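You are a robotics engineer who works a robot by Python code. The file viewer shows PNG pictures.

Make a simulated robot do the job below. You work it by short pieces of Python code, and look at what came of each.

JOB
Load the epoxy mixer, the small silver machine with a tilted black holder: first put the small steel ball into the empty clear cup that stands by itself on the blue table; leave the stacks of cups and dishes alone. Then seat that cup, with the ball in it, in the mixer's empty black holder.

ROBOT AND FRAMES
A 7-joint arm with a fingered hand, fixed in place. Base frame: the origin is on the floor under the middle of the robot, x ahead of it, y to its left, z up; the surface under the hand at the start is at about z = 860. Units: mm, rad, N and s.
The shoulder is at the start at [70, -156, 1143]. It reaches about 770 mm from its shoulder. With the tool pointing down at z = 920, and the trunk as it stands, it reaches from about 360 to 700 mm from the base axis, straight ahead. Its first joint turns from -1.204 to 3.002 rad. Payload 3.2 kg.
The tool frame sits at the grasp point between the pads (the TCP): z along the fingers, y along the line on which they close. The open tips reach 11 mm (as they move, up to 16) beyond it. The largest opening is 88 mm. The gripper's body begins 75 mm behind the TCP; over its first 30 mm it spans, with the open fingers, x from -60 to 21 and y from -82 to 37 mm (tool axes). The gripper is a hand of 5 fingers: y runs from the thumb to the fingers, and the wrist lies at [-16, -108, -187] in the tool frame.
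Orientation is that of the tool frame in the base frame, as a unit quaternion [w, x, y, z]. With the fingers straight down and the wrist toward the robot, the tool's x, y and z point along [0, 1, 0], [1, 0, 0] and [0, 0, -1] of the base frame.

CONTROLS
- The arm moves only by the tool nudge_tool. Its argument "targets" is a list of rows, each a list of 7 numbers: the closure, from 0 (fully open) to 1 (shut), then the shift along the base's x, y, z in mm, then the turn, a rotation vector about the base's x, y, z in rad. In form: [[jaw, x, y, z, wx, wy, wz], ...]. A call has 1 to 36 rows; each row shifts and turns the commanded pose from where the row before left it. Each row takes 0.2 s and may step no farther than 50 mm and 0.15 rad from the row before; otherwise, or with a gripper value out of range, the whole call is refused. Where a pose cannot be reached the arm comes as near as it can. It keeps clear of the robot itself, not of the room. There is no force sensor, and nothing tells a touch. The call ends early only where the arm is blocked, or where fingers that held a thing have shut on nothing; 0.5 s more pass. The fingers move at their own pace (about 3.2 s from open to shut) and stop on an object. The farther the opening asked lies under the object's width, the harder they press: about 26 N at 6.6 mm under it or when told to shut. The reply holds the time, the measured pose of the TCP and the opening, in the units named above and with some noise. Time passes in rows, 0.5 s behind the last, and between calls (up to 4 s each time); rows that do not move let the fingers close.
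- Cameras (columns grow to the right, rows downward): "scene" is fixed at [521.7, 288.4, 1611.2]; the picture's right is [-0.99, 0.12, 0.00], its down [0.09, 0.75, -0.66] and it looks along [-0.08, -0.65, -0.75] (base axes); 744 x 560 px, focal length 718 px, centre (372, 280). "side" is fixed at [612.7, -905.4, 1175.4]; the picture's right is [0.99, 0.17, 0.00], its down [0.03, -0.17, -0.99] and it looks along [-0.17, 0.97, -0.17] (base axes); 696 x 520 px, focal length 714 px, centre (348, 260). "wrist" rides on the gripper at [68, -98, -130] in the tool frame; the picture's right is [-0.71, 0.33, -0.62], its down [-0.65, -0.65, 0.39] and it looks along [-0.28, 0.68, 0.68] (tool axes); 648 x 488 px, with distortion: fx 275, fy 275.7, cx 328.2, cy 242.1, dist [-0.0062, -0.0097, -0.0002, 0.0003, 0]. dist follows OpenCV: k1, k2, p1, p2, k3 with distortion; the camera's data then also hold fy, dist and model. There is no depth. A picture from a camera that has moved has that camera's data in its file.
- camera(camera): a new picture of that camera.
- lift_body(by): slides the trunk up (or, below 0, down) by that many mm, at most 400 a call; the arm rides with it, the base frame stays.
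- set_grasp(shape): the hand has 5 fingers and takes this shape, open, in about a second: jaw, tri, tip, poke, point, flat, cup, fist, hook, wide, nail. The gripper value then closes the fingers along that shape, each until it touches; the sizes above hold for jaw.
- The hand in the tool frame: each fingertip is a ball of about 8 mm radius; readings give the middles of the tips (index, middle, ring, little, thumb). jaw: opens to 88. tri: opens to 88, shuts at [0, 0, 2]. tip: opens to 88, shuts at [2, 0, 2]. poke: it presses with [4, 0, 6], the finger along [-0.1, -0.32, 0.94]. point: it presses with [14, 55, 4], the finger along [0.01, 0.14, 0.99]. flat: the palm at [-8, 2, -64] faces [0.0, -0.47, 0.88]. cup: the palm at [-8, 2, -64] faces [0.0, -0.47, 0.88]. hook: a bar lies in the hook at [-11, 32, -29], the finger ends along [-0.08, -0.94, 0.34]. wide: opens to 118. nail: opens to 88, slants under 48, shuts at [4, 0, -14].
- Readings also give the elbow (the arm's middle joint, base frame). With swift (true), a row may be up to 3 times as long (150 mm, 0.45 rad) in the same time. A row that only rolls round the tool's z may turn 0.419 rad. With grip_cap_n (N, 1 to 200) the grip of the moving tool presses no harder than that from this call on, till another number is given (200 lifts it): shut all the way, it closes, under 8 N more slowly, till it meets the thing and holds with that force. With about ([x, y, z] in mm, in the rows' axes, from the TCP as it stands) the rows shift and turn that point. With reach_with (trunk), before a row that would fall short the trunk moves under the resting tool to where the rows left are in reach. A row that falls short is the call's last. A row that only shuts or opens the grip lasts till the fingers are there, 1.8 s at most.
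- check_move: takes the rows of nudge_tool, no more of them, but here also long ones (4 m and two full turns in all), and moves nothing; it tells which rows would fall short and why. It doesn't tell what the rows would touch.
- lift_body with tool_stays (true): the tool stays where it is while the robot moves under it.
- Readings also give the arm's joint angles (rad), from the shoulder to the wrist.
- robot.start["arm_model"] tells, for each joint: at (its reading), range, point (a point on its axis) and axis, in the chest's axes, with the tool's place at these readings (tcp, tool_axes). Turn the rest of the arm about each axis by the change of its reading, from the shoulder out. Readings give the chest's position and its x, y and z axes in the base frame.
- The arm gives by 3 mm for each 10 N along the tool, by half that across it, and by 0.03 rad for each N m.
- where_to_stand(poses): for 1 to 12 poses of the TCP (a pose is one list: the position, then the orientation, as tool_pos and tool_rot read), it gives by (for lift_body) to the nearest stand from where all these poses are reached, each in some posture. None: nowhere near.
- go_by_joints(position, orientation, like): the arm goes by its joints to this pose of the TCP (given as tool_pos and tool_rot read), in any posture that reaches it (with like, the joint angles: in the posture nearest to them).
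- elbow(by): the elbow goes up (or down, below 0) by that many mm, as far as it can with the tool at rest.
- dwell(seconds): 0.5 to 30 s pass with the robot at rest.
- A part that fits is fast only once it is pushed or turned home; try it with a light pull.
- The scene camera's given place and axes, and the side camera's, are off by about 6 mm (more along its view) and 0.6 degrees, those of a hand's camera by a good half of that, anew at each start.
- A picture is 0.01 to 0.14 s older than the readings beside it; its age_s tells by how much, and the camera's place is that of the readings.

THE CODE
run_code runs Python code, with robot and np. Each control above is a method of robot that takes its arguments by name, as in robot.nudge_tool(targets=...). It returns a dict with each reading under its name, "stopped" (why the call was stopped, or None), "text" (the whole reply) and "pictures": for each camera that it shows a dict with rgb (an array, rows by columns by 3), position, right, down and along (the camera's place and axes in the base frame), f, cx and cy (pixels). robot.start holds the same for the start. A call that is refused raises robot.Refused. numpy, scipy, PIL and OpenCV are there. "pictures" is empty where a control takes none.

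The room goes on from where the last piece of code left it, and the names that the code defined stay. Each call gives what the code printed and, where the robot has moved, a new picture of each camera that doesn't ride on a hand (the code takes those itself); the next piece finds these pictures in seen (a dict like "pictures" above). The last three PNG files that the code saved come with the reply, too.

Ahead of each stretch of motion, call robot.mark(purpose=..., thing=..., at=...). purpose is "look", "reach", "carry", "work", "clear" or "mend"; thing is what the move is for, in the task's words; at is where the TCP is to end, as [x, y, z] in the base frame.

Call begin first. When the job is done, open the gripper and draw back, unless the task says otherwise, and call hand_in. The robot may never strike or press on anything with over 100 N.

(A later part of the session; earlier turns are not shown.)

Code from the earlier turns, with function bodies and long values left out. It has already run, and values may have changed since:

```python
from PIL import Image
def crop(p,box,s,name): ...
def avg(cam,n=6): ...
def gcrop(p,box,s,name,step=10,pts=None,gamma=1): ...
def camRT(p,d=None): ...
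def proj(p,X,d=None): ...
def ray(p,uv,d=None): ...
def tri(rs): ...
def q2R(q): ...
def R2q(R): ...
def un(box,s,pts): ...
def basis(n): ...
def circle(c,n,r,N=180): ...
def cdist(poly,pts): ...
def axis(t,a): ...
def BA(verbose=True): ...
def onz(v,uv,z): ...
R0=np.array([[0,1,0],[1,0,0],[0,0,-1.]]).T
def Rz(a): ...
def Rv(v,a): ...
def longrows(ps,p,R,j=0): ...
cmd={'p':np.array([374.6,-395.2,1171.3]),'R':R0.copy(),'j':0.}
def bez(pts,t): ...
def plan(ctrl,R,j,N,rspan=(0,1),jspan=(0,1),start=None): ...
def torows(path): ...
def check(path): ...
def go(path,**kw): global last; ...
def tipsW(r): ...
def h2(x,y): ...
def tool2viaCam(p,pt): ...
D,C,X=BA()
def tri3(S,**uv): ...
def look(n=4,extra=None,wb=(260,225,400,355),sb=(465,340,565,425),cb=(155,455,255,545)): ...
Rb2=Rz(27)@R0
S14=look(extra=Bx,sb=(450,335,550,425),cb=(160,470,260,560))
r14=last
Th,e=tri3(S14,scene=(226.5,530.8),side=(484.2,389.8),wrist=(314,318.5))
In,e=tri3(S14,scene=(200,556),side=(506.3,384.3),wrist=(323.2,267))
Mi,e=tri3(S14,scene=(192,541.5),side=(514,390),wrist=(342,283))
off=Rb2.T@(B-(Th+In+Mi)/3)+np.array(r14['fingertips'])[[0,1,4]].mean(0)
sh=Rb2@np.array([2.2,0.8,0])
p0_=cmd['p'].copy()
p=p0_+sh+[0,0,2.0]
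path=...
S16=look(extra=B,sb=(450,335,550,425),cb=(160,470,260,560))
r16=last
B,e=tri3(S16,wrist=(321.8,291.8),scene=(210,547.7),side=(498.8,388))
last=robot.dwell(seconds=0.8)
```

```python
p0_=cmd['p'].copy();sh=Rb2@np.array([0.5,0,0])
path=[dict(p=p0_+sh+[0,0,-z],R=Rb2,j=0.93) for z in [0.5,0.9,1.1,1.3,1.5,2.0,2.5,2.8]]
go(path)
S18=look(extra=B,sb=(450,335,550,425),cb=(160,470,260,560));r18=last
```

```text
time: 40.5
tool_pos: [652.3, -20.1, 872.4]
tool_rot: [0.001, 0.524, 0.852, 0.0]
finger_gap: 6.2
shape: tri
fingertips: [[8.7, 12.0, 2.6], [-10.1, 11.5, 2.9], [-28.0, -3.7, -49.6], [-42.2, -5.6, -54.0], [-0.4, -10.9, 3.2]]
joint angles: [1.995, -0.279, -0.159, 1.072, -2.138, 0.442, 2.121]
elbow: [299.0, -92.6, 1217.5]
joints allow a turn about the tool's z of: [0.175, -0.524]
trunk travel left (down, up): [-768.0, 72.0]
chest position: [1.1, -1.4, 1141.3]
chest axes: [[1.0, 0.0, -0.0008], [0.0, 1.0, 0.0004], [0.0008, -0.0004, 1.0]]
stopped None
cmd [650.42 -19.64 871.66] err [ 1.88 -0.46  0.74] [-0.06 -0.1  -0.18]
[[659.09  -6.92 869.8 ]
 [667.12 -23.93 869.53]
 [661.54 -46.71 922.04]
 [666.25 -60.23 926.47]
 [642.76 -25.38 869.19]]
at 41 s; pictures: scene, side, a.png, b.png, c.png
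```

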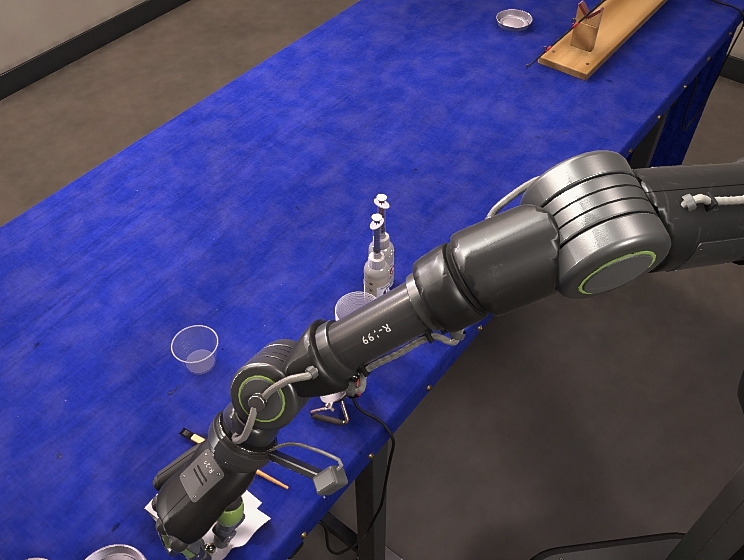

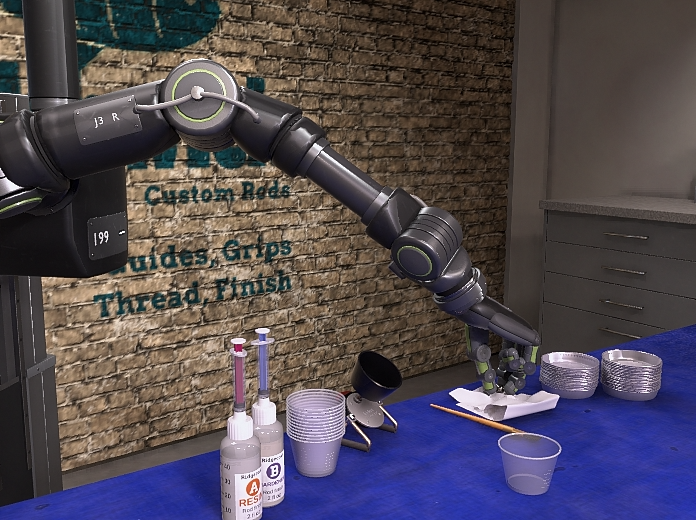

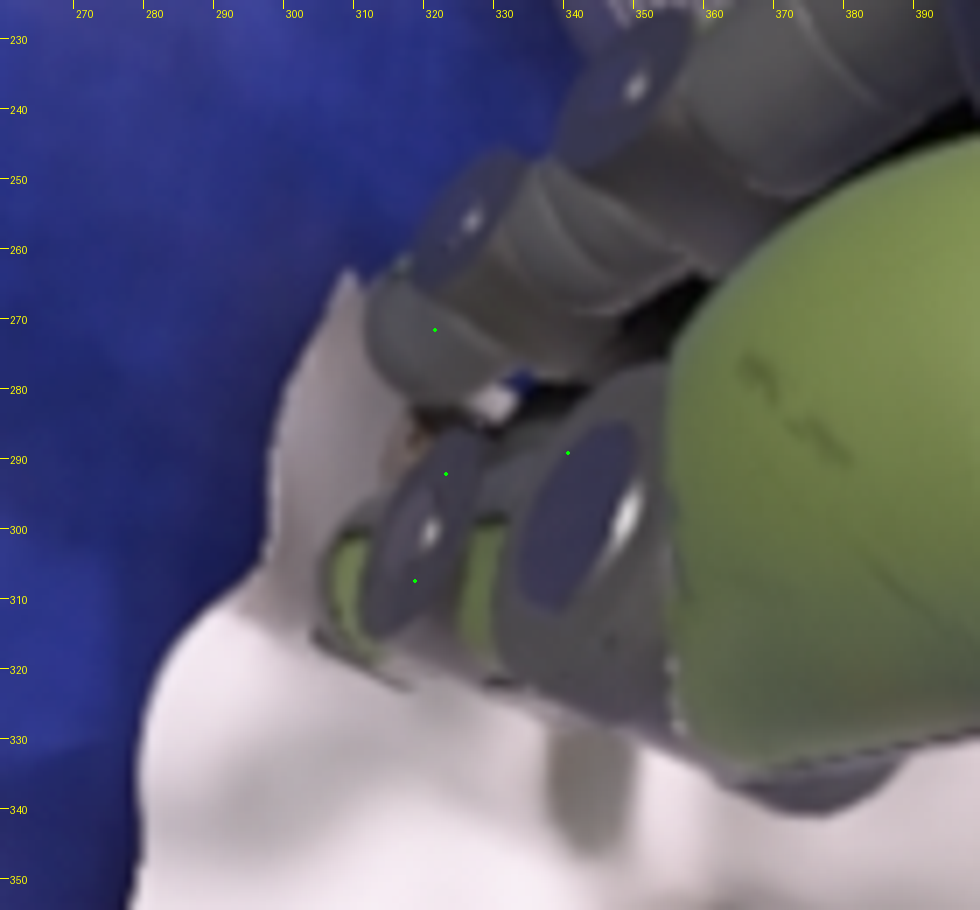

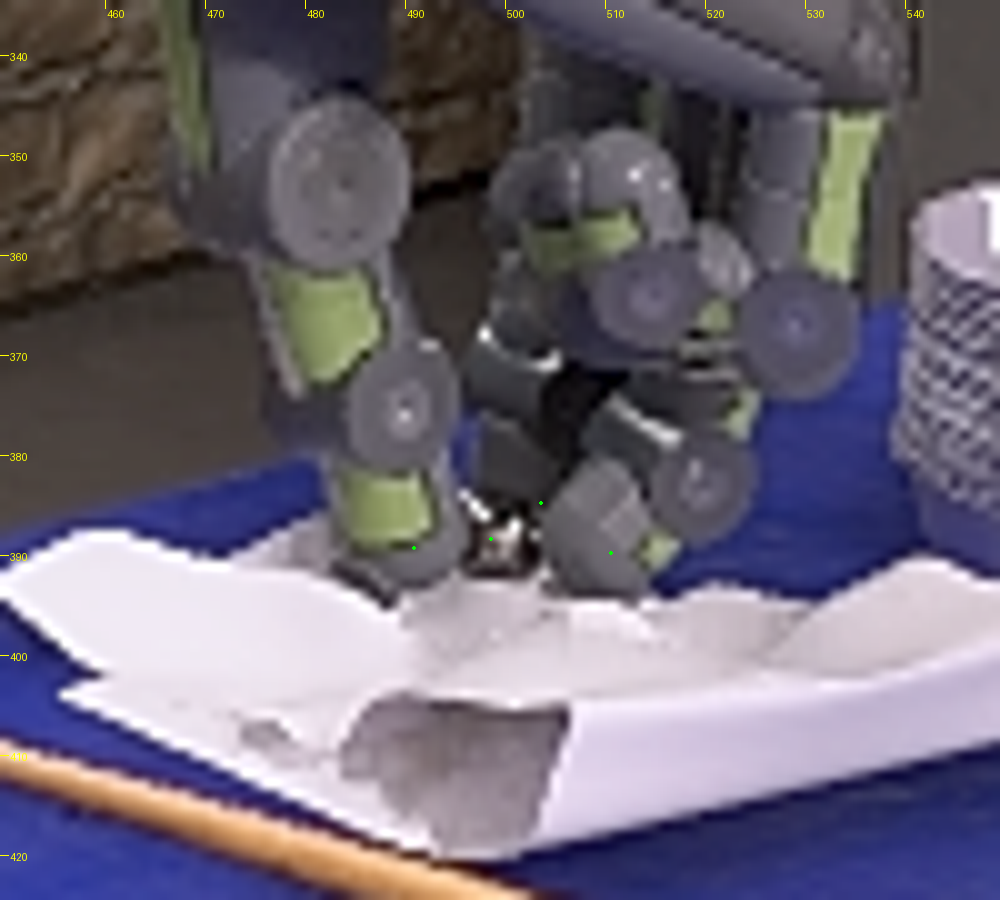

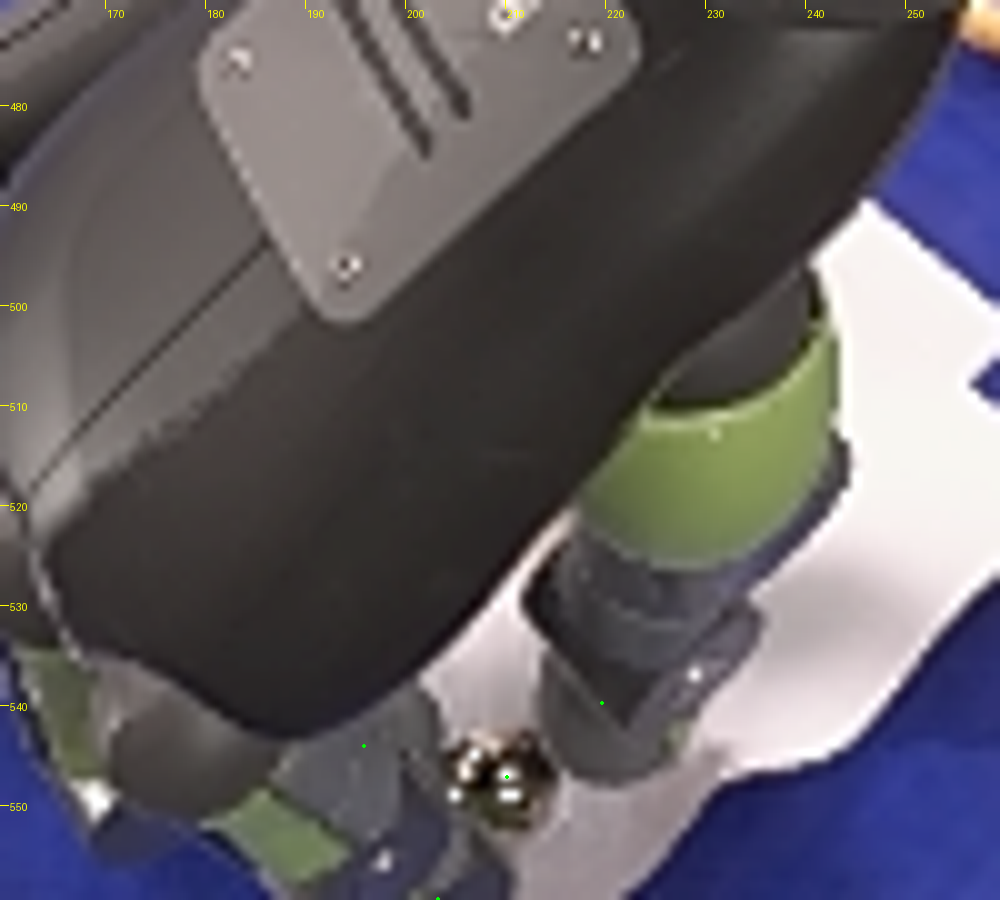

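```python
robot.mark(purpose='carry',thing='small steel ball',at=[669,-262,890])
p0_=cmd['p'].copy()
path=[dict(p=p0_+[0,0,z],R=Rb2,j=0.93) for z in [4,10]]
go(path)
S19=look(n=2,extra=B+[0,0,10],sb=(450,335,550,425),cb=(160,470,260,560));r19=last
```

```text
time: 41.4
tool_pos: [650.4, -20.0, 881.0]
tool_rot: [0.0, 0.524, 0.852, -0.001]
finger_gap: 6.0
shape: tri
fingertips: [[8.7, 12.0, 2.6], [-9.9, 11.3, 2.7], [-28.0, -3.7, -49.6], [-42.2, -5.6, -54.0], [-0.4, -10.9, 3.2]]
joint angles: [2.018, -0.288, -0.166, 1.086, -2.135, 0.456, 2.131]
elbow: [297.7, -89.9, 1220.2]
joints allow a turn about the tool's z of: [0.175, -0.524]
trunk travel left (down, up): [-768.0, 72.0]
chest position: [1.6, -1.6, 1141.3]
chest axes: [[1.0, 0.0, -0.0012], [0.0, 1.0, 0.0006], [0.0012, -0.0006, 1.0]]
stopped None
cmd [650.42 -19.64 881.66] err [-0.02 -0.36 -0.66] [-0.1   0.06 -0.18]
[[657.18  -6.83 878.37]
 [664.95 -23.74 878.29]
 [659.78 -46.57 930.64]
 [664.5  -60.1  935.05]
 [640.85 -25.28 877.82]]
at 42 s; pictures: scene, side, a.png, b.png, c.png
```

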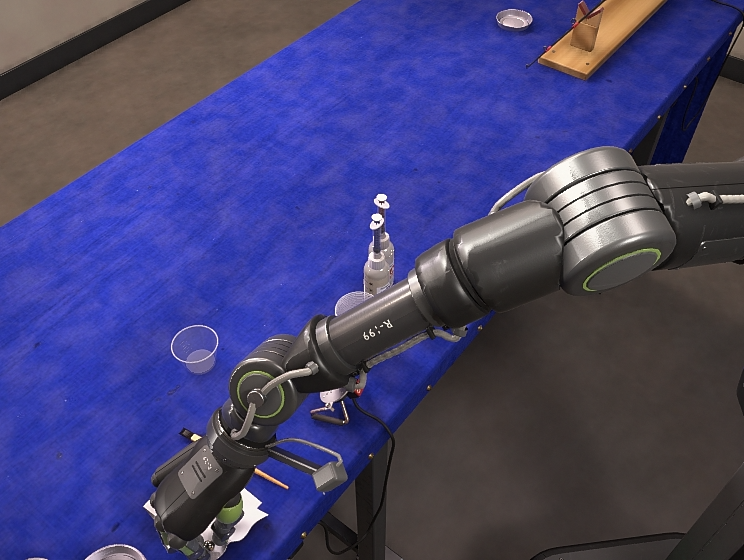

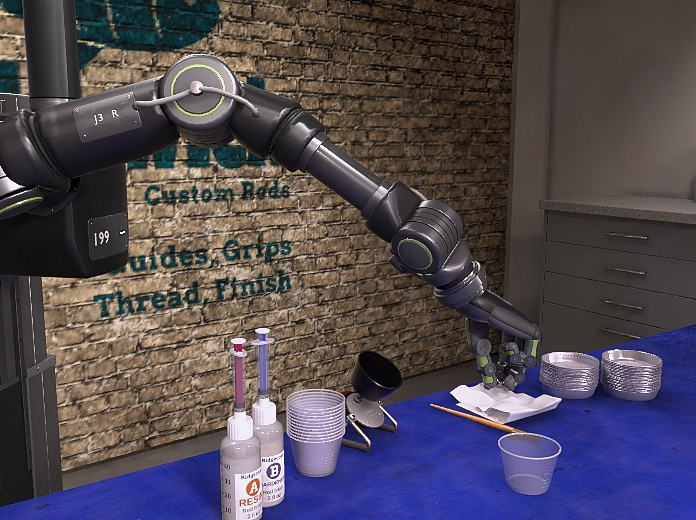

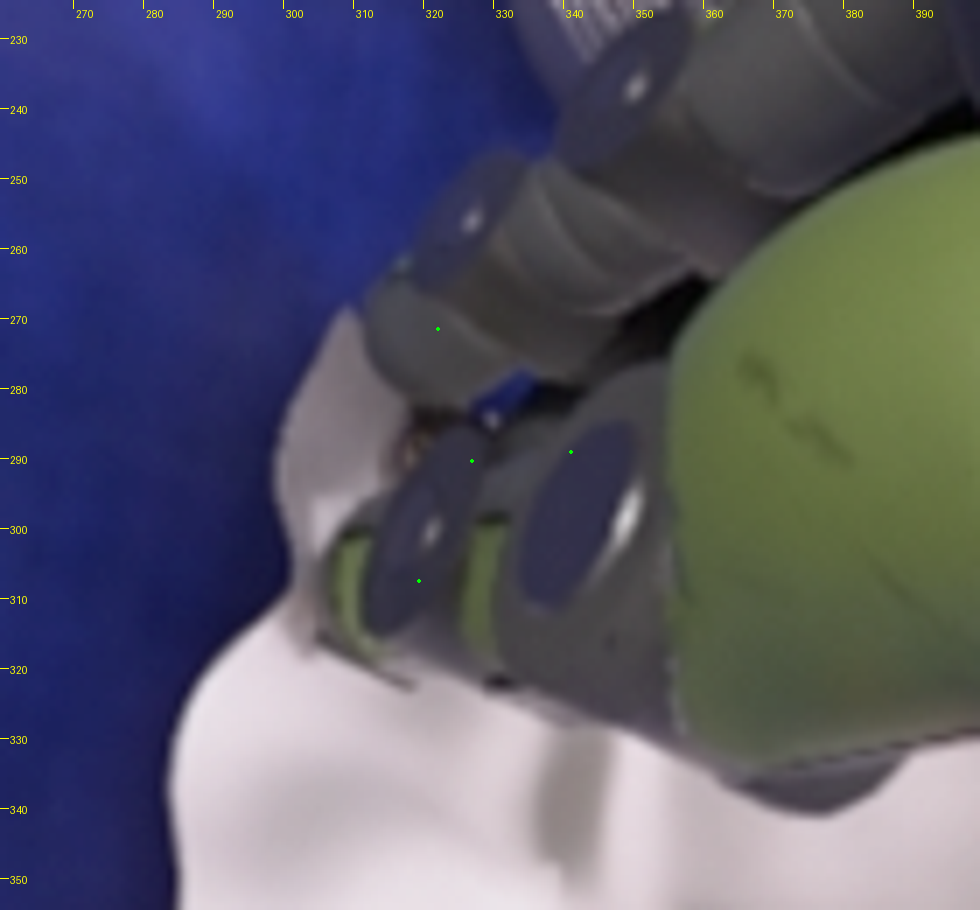

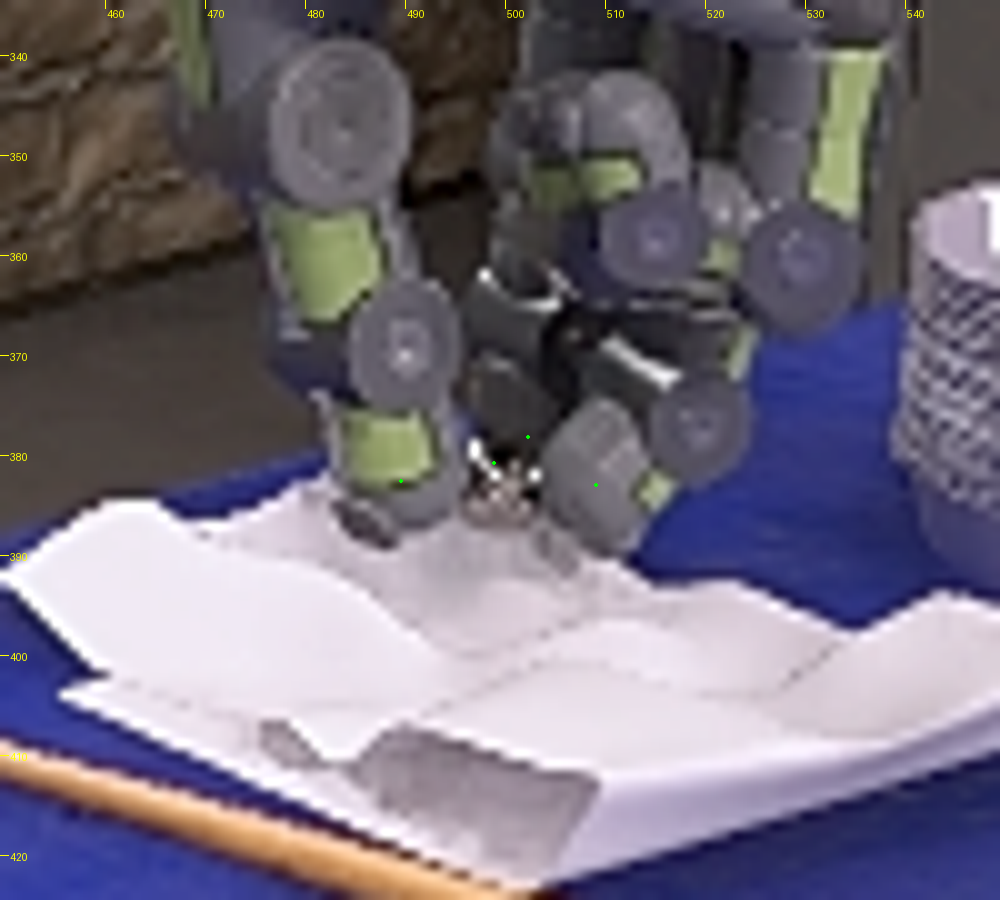

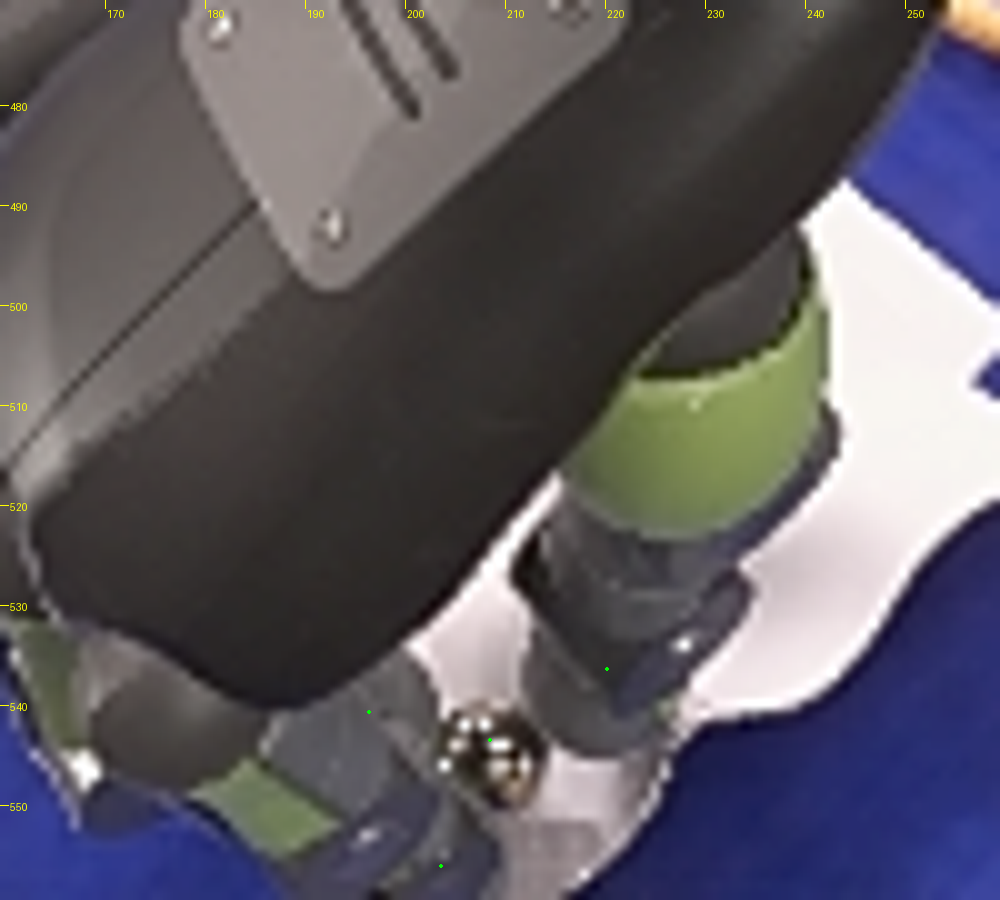

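```python
def strip(Ss,cam,boxes,s,name,gamma=.6):
    ims=[]
    for S,b in zip(Ss,boxes):
        gcrop(S[cam],b,s,'/tmp/t.jpg',step=5,gamma=gamma);ims.append(np.array(Image.open('/tmp/t.jpg')))
    Image.fromarray(np.hstack(ims)).save(name)
S19={c:avg(c,6) for c in ['scene','side','wrist']}
strip([S18,S19],'wrist',[(302,273,337,308)]*2,18,'a.png')
strip([S18,S19],'side',[(480,368,520,403),(480,362,520,397)],16,'b.png')
```

```text
at 42 s; pictures: a.png, b.png
```

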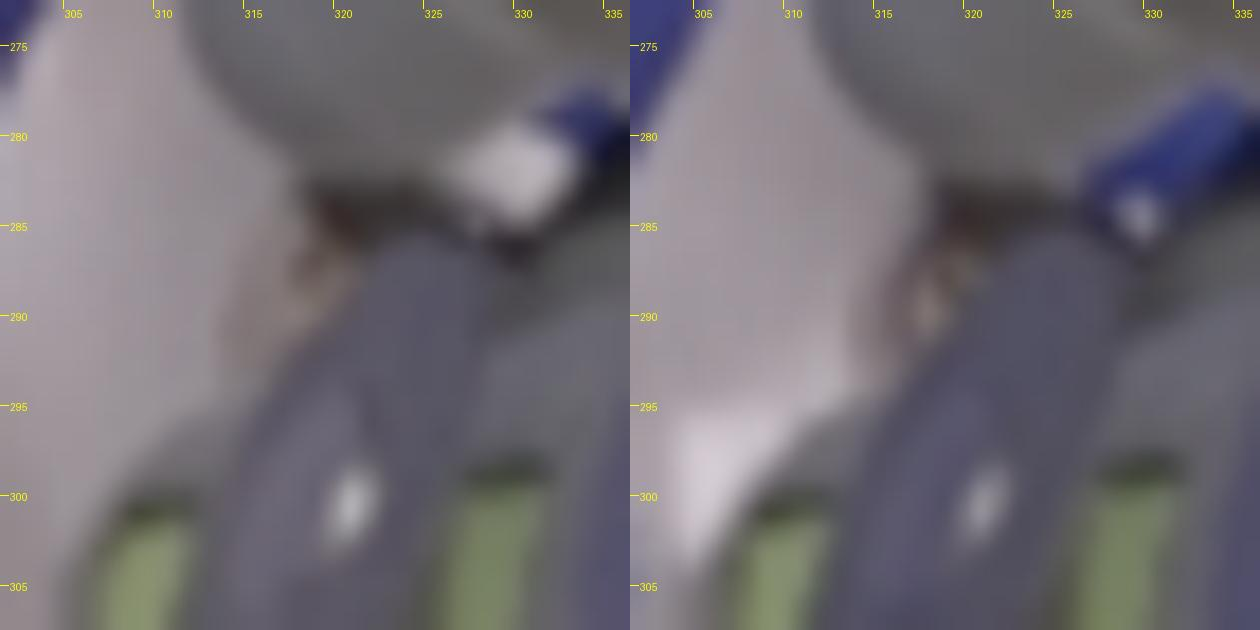

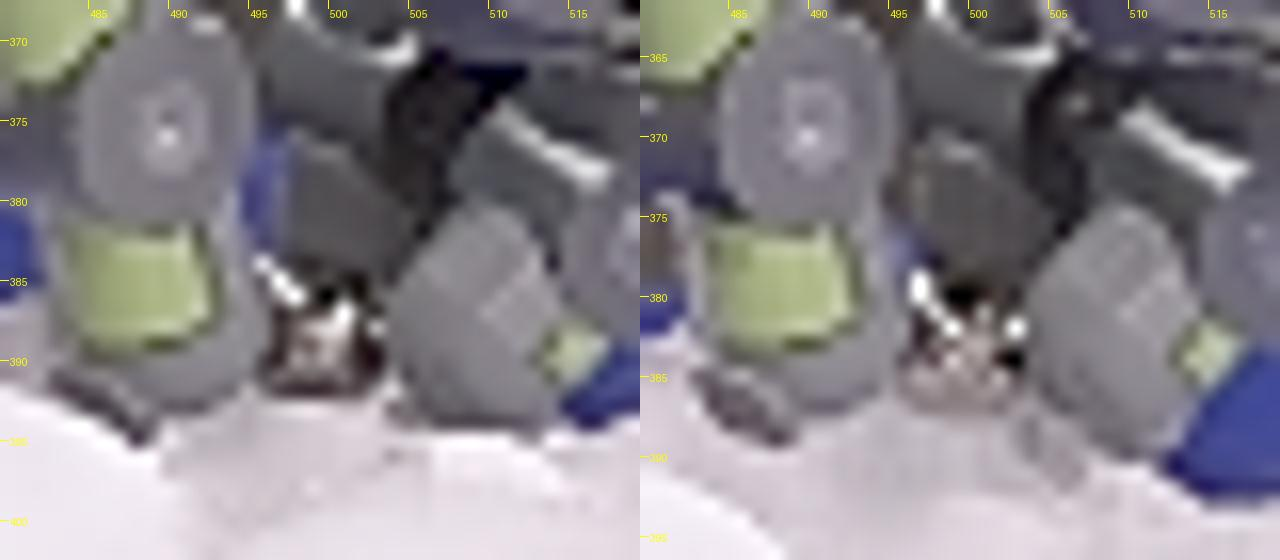

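```python
cupc=C['cuprim'][0].copy()
Rc=Rz(-8)@R0
tg=cupc-Rc@np.array([0,2.8,0]);tg[2]=905
robot.mark(purpose='carry',thing='small steel ball',at=tg.round(1).tolist())
s=cmd['p']
path=plan([[s[0],s[1],975],[tg[0],tg[1],975],tg],Rc,0.93,10,rspan=(.15,.95))
for q in path: print(q['p'])
if check(path):
    go(path)
    S20=look(n=3,extra=circle(*C['cuprim'],N=24),sb=(470,385,590,505),cb=(140,290,250,390),wb=(250,215,416,360));r20=last
```

```text
[650.46 -20.3  889.93]
[651.09 -28.75 910.61]
[652.9  -53.43 932.38]
[655.65 -90.7  947.24]
[ 658.82 -133.86  954.21]
[ 662.04 -177.59  953.73]
[ 664.94 -217.    946.03]
[ 667.11 -246.45  931.23]
[ 668.06 -259.35  913.19]
[ 668.15 -260.51  905.  ]
max step 43.8 0.113 every row is in reach
time: 44.6
tool_pos: [669.8, -261.0, 905.8]
tool_rot: [0.0, 0.755, 0.655, 0.0]
finger_gap: 5.3
shape: tri
fingertips: [[8.8, 11.1, 2.7], [-9.9, 11.3, 2.7], [-28.2, -4.0, -48.4], [-41.7, -6.4, -51.9], [-0.4, -10.9, 3.2]]
joint angles: [2.004, -0.063, -0.487, 1.08, -2.166, 0.463, 2.494]
elbow: [307.1, -153.6, 1224.9]
joints allow a turn about the tool's z of: [0.349, -0.698]
trunk travel left (down, up): [-768.0, 72.0]
chest position: [1.6, -2.6, 1142.3]
chest axes: [[1.0, 0.0, -0.0012], [0.0, 1.0, 0.0012], [0.0012, -0.0012, 1.0]]
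stopped None
cmd [ 668.15 -260.51  905.  ] err [ 1.65 -0.49  0.8 ] [ 0.    0.   -0.11]
[[ 682.03 -253.85  903.1 ]
 [ 679.59 -272.4   903.1 ]
 [ 661.86 -288.35  954.2 ]
 [ 657.58 -301.38  957.7 ]
 [ 658.95 -259.86  902.6 ]]
at 45 s; pictures: scene, side, a.png, b.png, c.png
```

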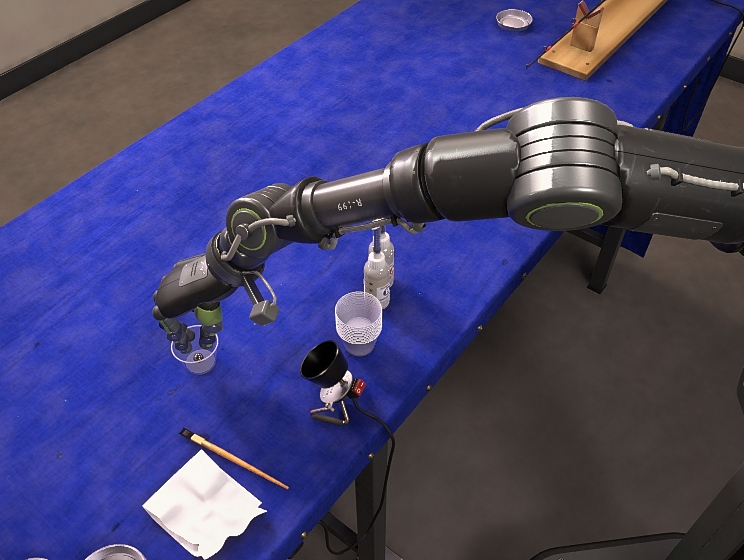

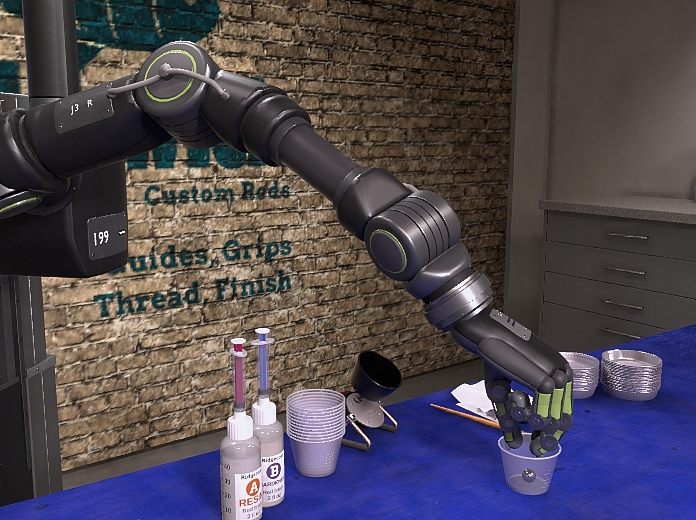

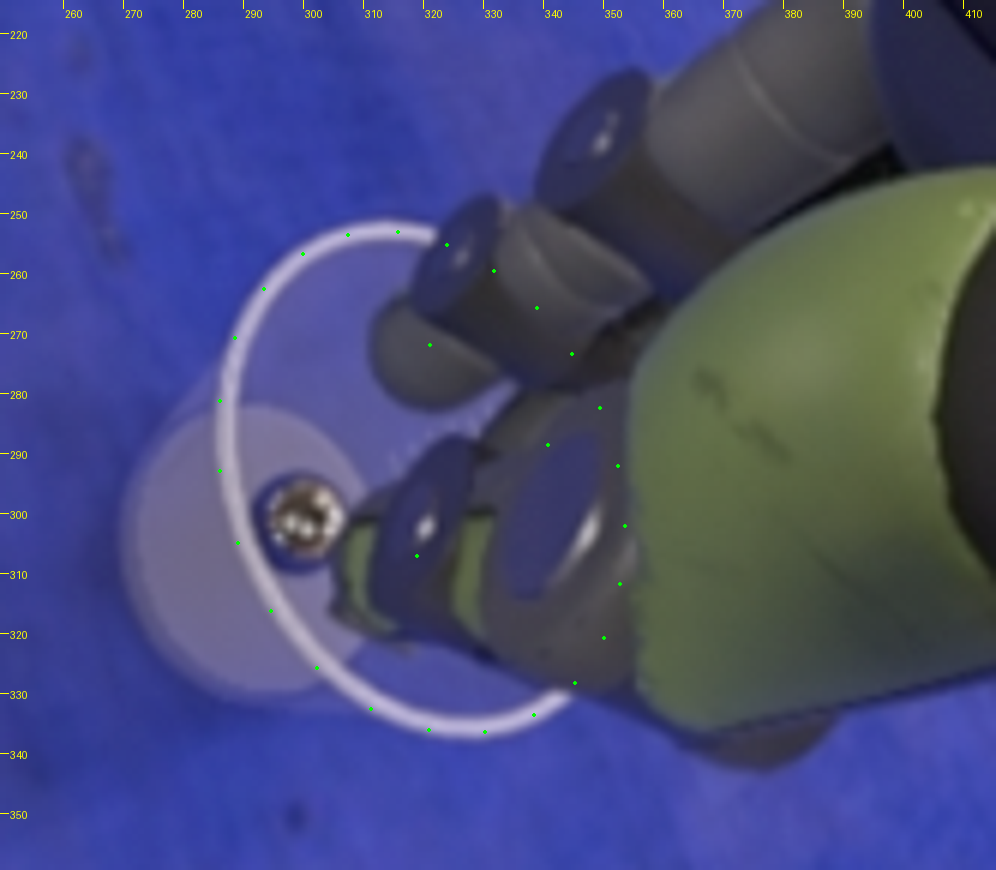

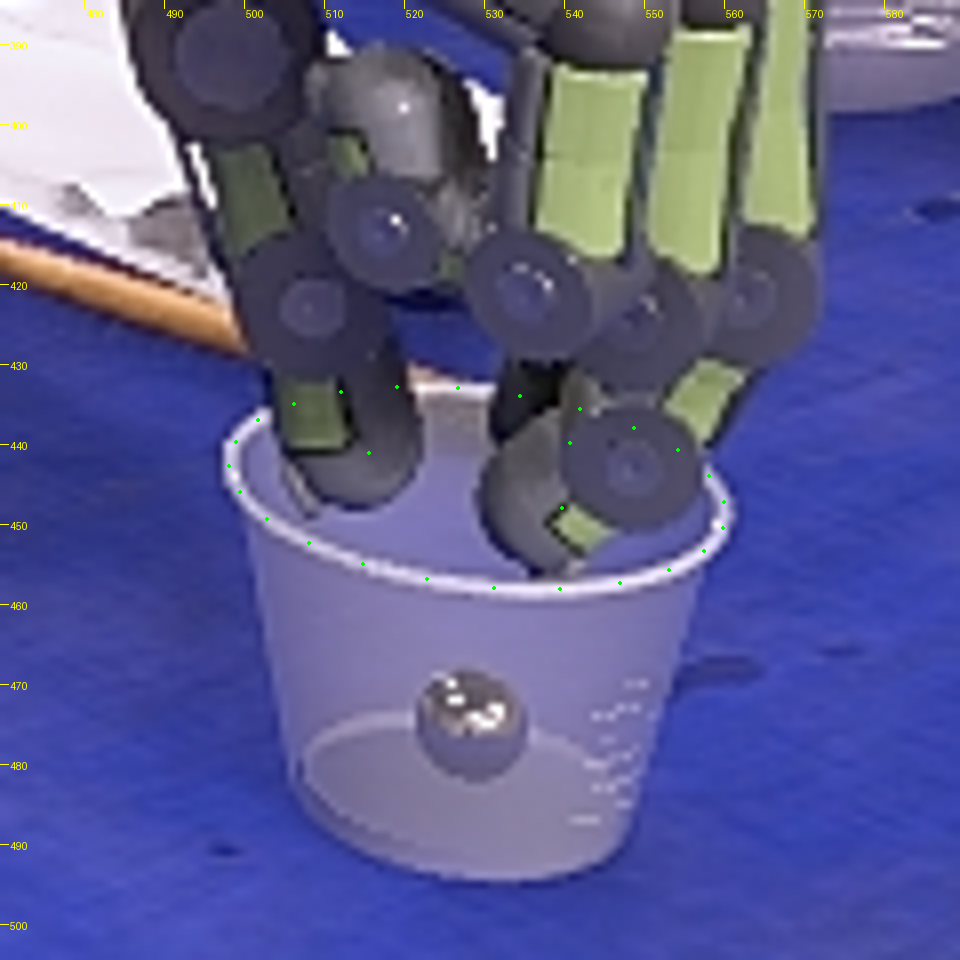

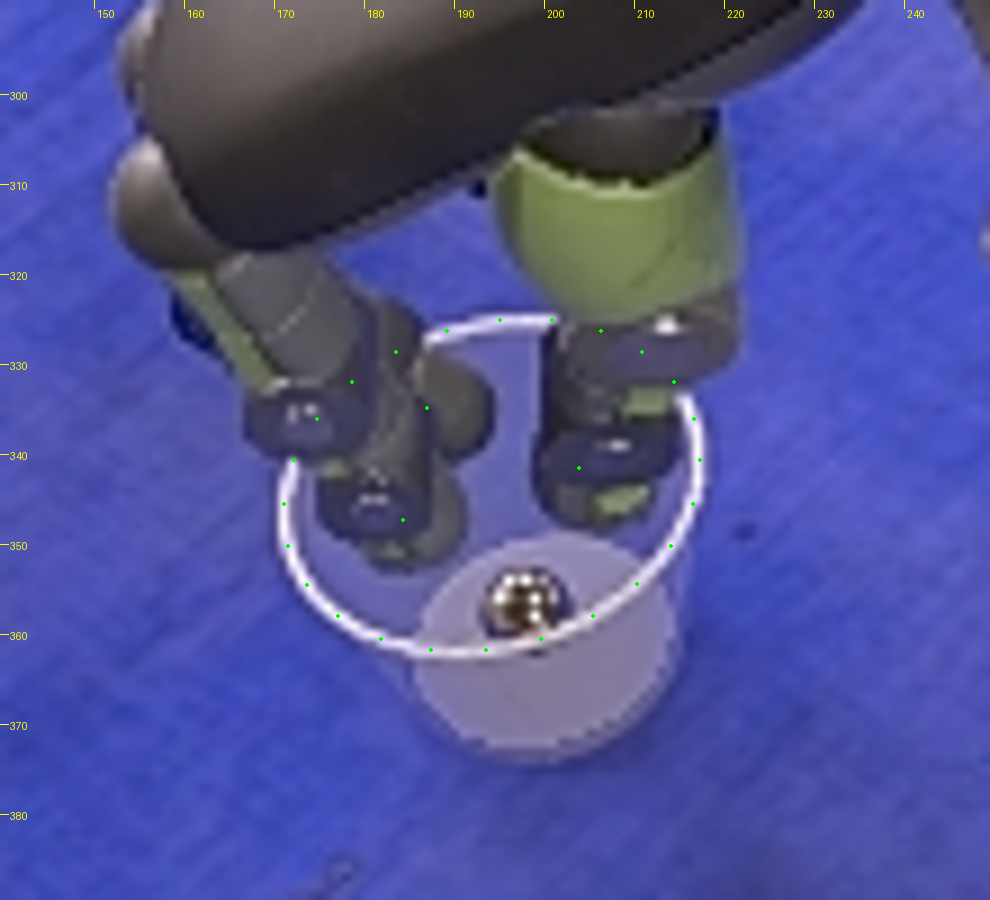

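```python
g=cupc-Rc@np.array([0,1.0,0]);g[2]=895
robot.mark(purpose='reach',thing='clear cup with the ball',at=g.round(1).tolist())
gc=g-np.array([0.5,0,0.5])
up=np.array([gc[0],gc[1],920])
path=plan([up],Rc,0.93,2)
path[-1]['j']=0.86
path+=plan([up+[0,0,1]],Rc,0.22,9,start=path[-1])
path+=plan([gc],Rc,0.22,6,start=path[-1])
if check(path):
    go(path,grip_cap_n=8)
    S21=look(n=3,extra=circle(*C['cuprim'],N=24),sb=(455,385,605,505),cb=(140,290,250,390),wb=(250,215,416,380));r21=last
```

```text
max step 7.5 0.0 every row is in reach
time: 51.3
tool_pos: [668.8, -260.2, 894.6]
tool_rot: [0.0, 0.755, 0.655, 0.0]
finger_gap: 65.3
shape: tri
fingertips: [[8.9, 38.3, 1.4], [-9.1, 41.6, 3.1], [-28.2, -4.0, -48.4], [-41.7, -6.4, -51.9], [-0.1, -41.9, 3.2]]
joint angles: [1.97, -0.063, -0.489, 1.063, -2.14, 0.452, 2.478]
elbow: [309.3, -152.5, 1219.6]
joints allow a turn about the tool's z of: [0.349, -0.698]
trunk travel left (down, up): [-768.0, 72.0]
chest position: [1.8, -2.6, 1142.3]
chest axes: [[1.0, 0.0, -0.0014], [0.0, 1.0, 0.0012], [0.0014, -0.0012, 1.0]]
stopped None
cmd [ 669.43 -260.76  894.5 ] err [-0.63  0.56  0.1 ] [ 0.    0.   -0.11]
[[ 707.97 -256.79  893.2 ]
 [ 708.7  -275.08  891.5 ]
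 [ 660.86 -287.55  943.  ]
 [ 656.58 -300.58  946.5 ]
 [ 627.31 -254.39  891.4 ]]
at 51 s; pictures: scene, side, a.png, b.png, c.png
```

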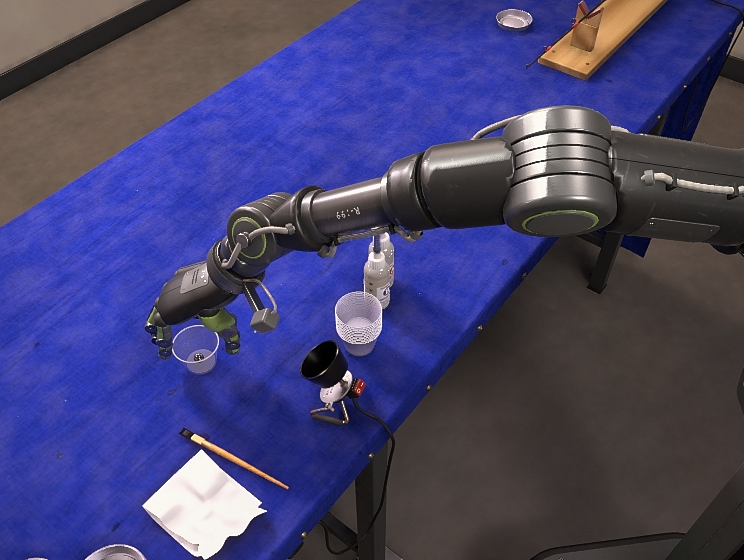

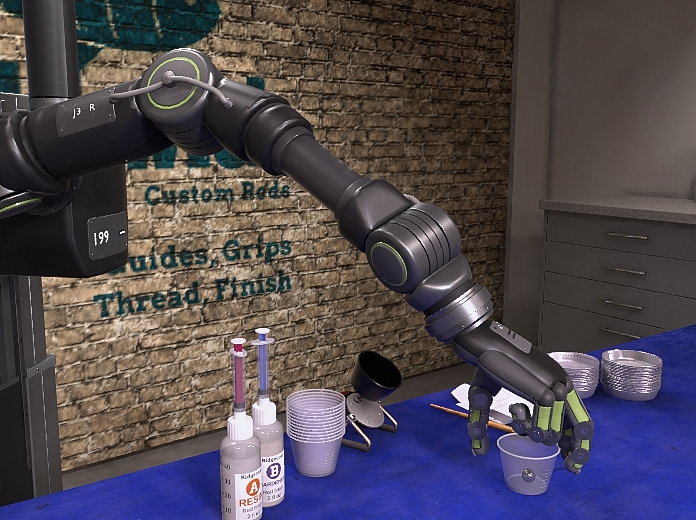

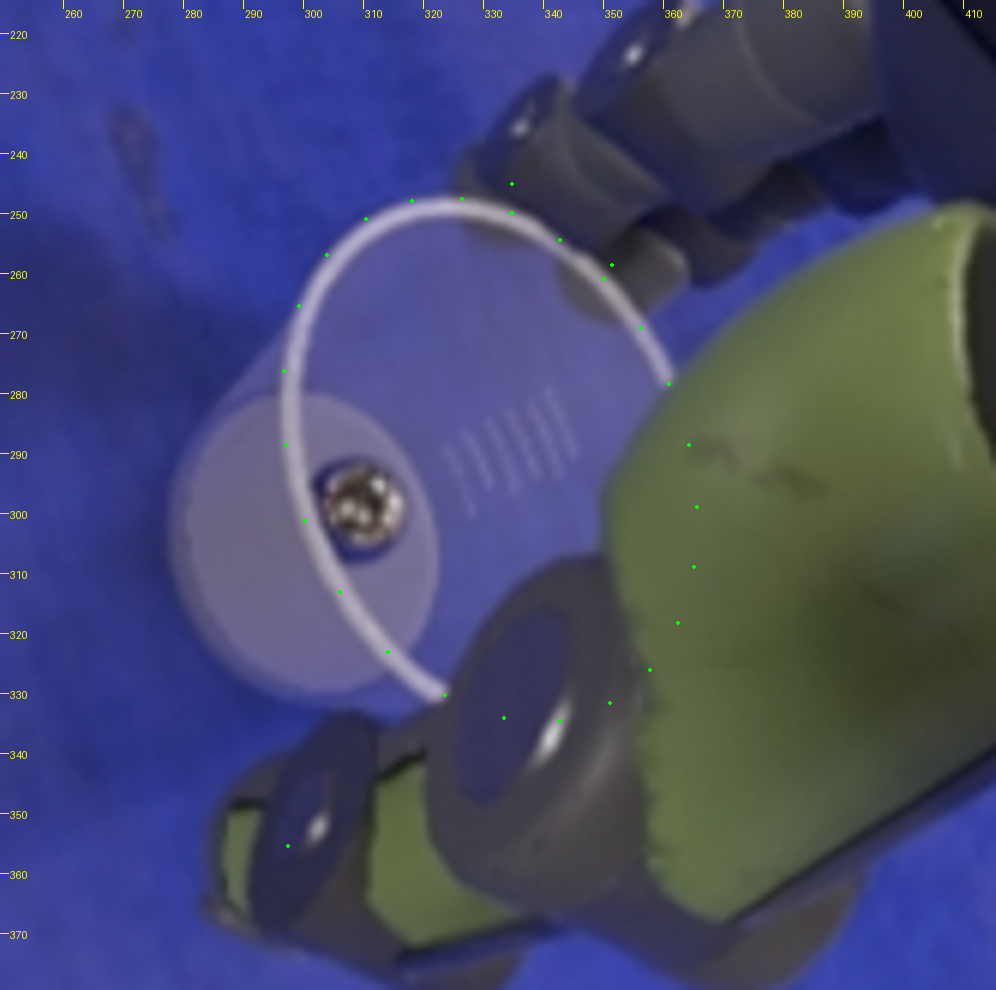

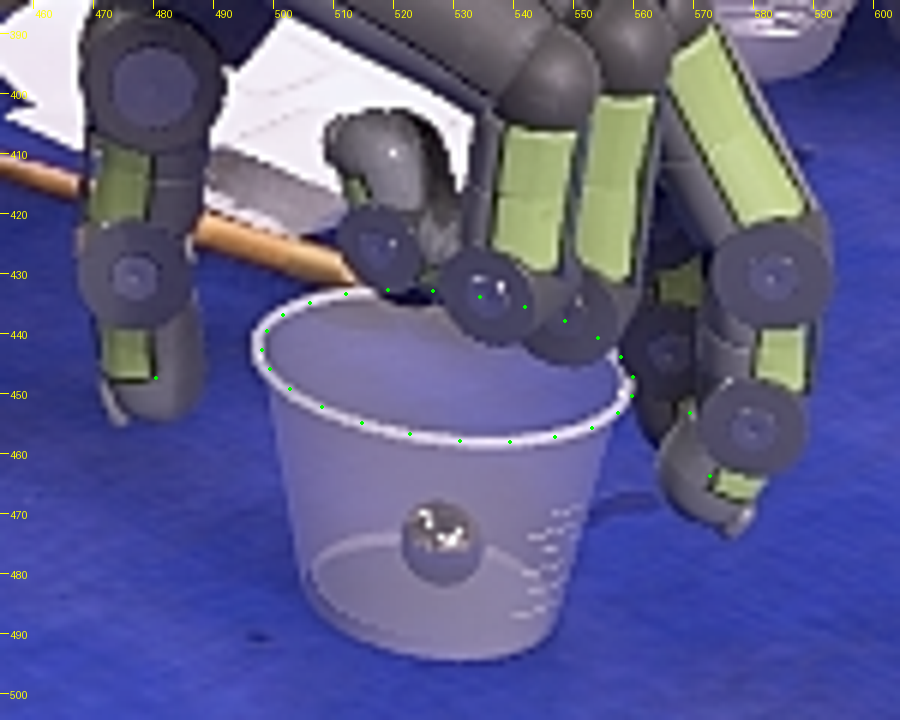

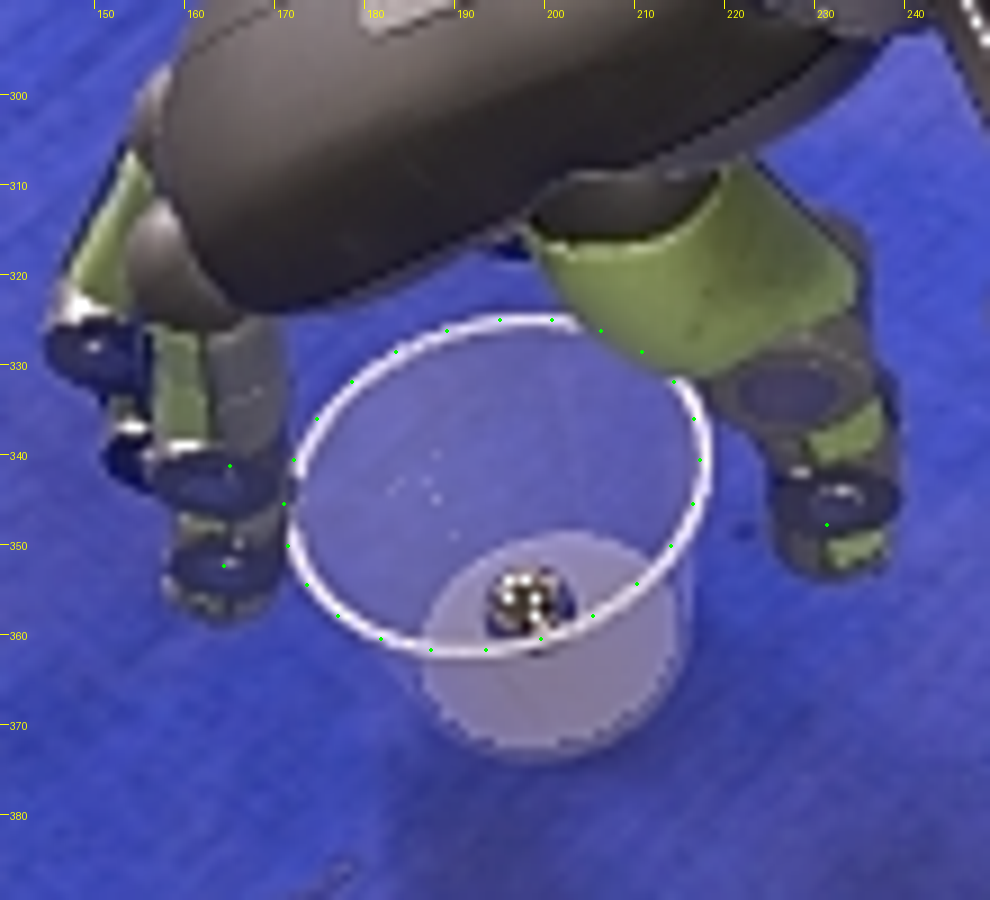

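```python
p0_=cmd['p'].copy();sh=Rc@np.array([1.5,1.5,0])
path=[dict(p=p0_+sh*a,R=Rc,j=j) for a,j in [(.6,.27),(1,.32),(1,.37),(1,.41),(1,.41)]]
go(path,grip_cap_n=4)
S22=look(n=3,extra=circle(*C['cuprim'],N=24),sb=(465,405,590,505),cb=(140,300,240,385),wb=(265,215,405,380));r22=last
```

```text
time: 54.0
tool_pos: [671.4, -258.9, 894.4]
tool_rot: [0.0, 0.755, 0.655, 0.0]
finger_gap: 55.9
shape: tri
fingertips: [[9.0, 35.8, 1.4], [-10.4, 34.1, 2.7], [-28.0, -3.9, -46.1], [-41.7, -6.4, -51.9], [0.1, -33.8, 2.1]]
joint angles: [1.963, -0.066, -0.496, 1.051, -2.14, 0.457, 2.491]
elbow: [308.6, -150.3, 1215.7]
joints allow a turn about the tool's z of: [0.175, -0.698]
trunk travel left (down, up): [-768.0, 72.0]
chest position: [1.6, -2.6, 1142.3]
chest axes: [[1.0, 0.0, -0.0013], [0.0, 1.0, 0.0011], [0.0013, -0.0011, 1.0]]
stopped None
cmd [ 671.12 -259.48  894.5 ] err [ 0.28  0.58 -0.1 ] [ 0.    0.   -0.11]
[[ 708.11 -255.04  893.  ]
 [ 703.69 -274.01  891.7 ]
 [ 663.59 -286.07  940.5 ]
 [ 659.18 -299.28  946.3 ]
 [ 637.95 -254.03  892.3 ]]
at 54 s; pictures: scene, side, a.png, b.png, c.png
```

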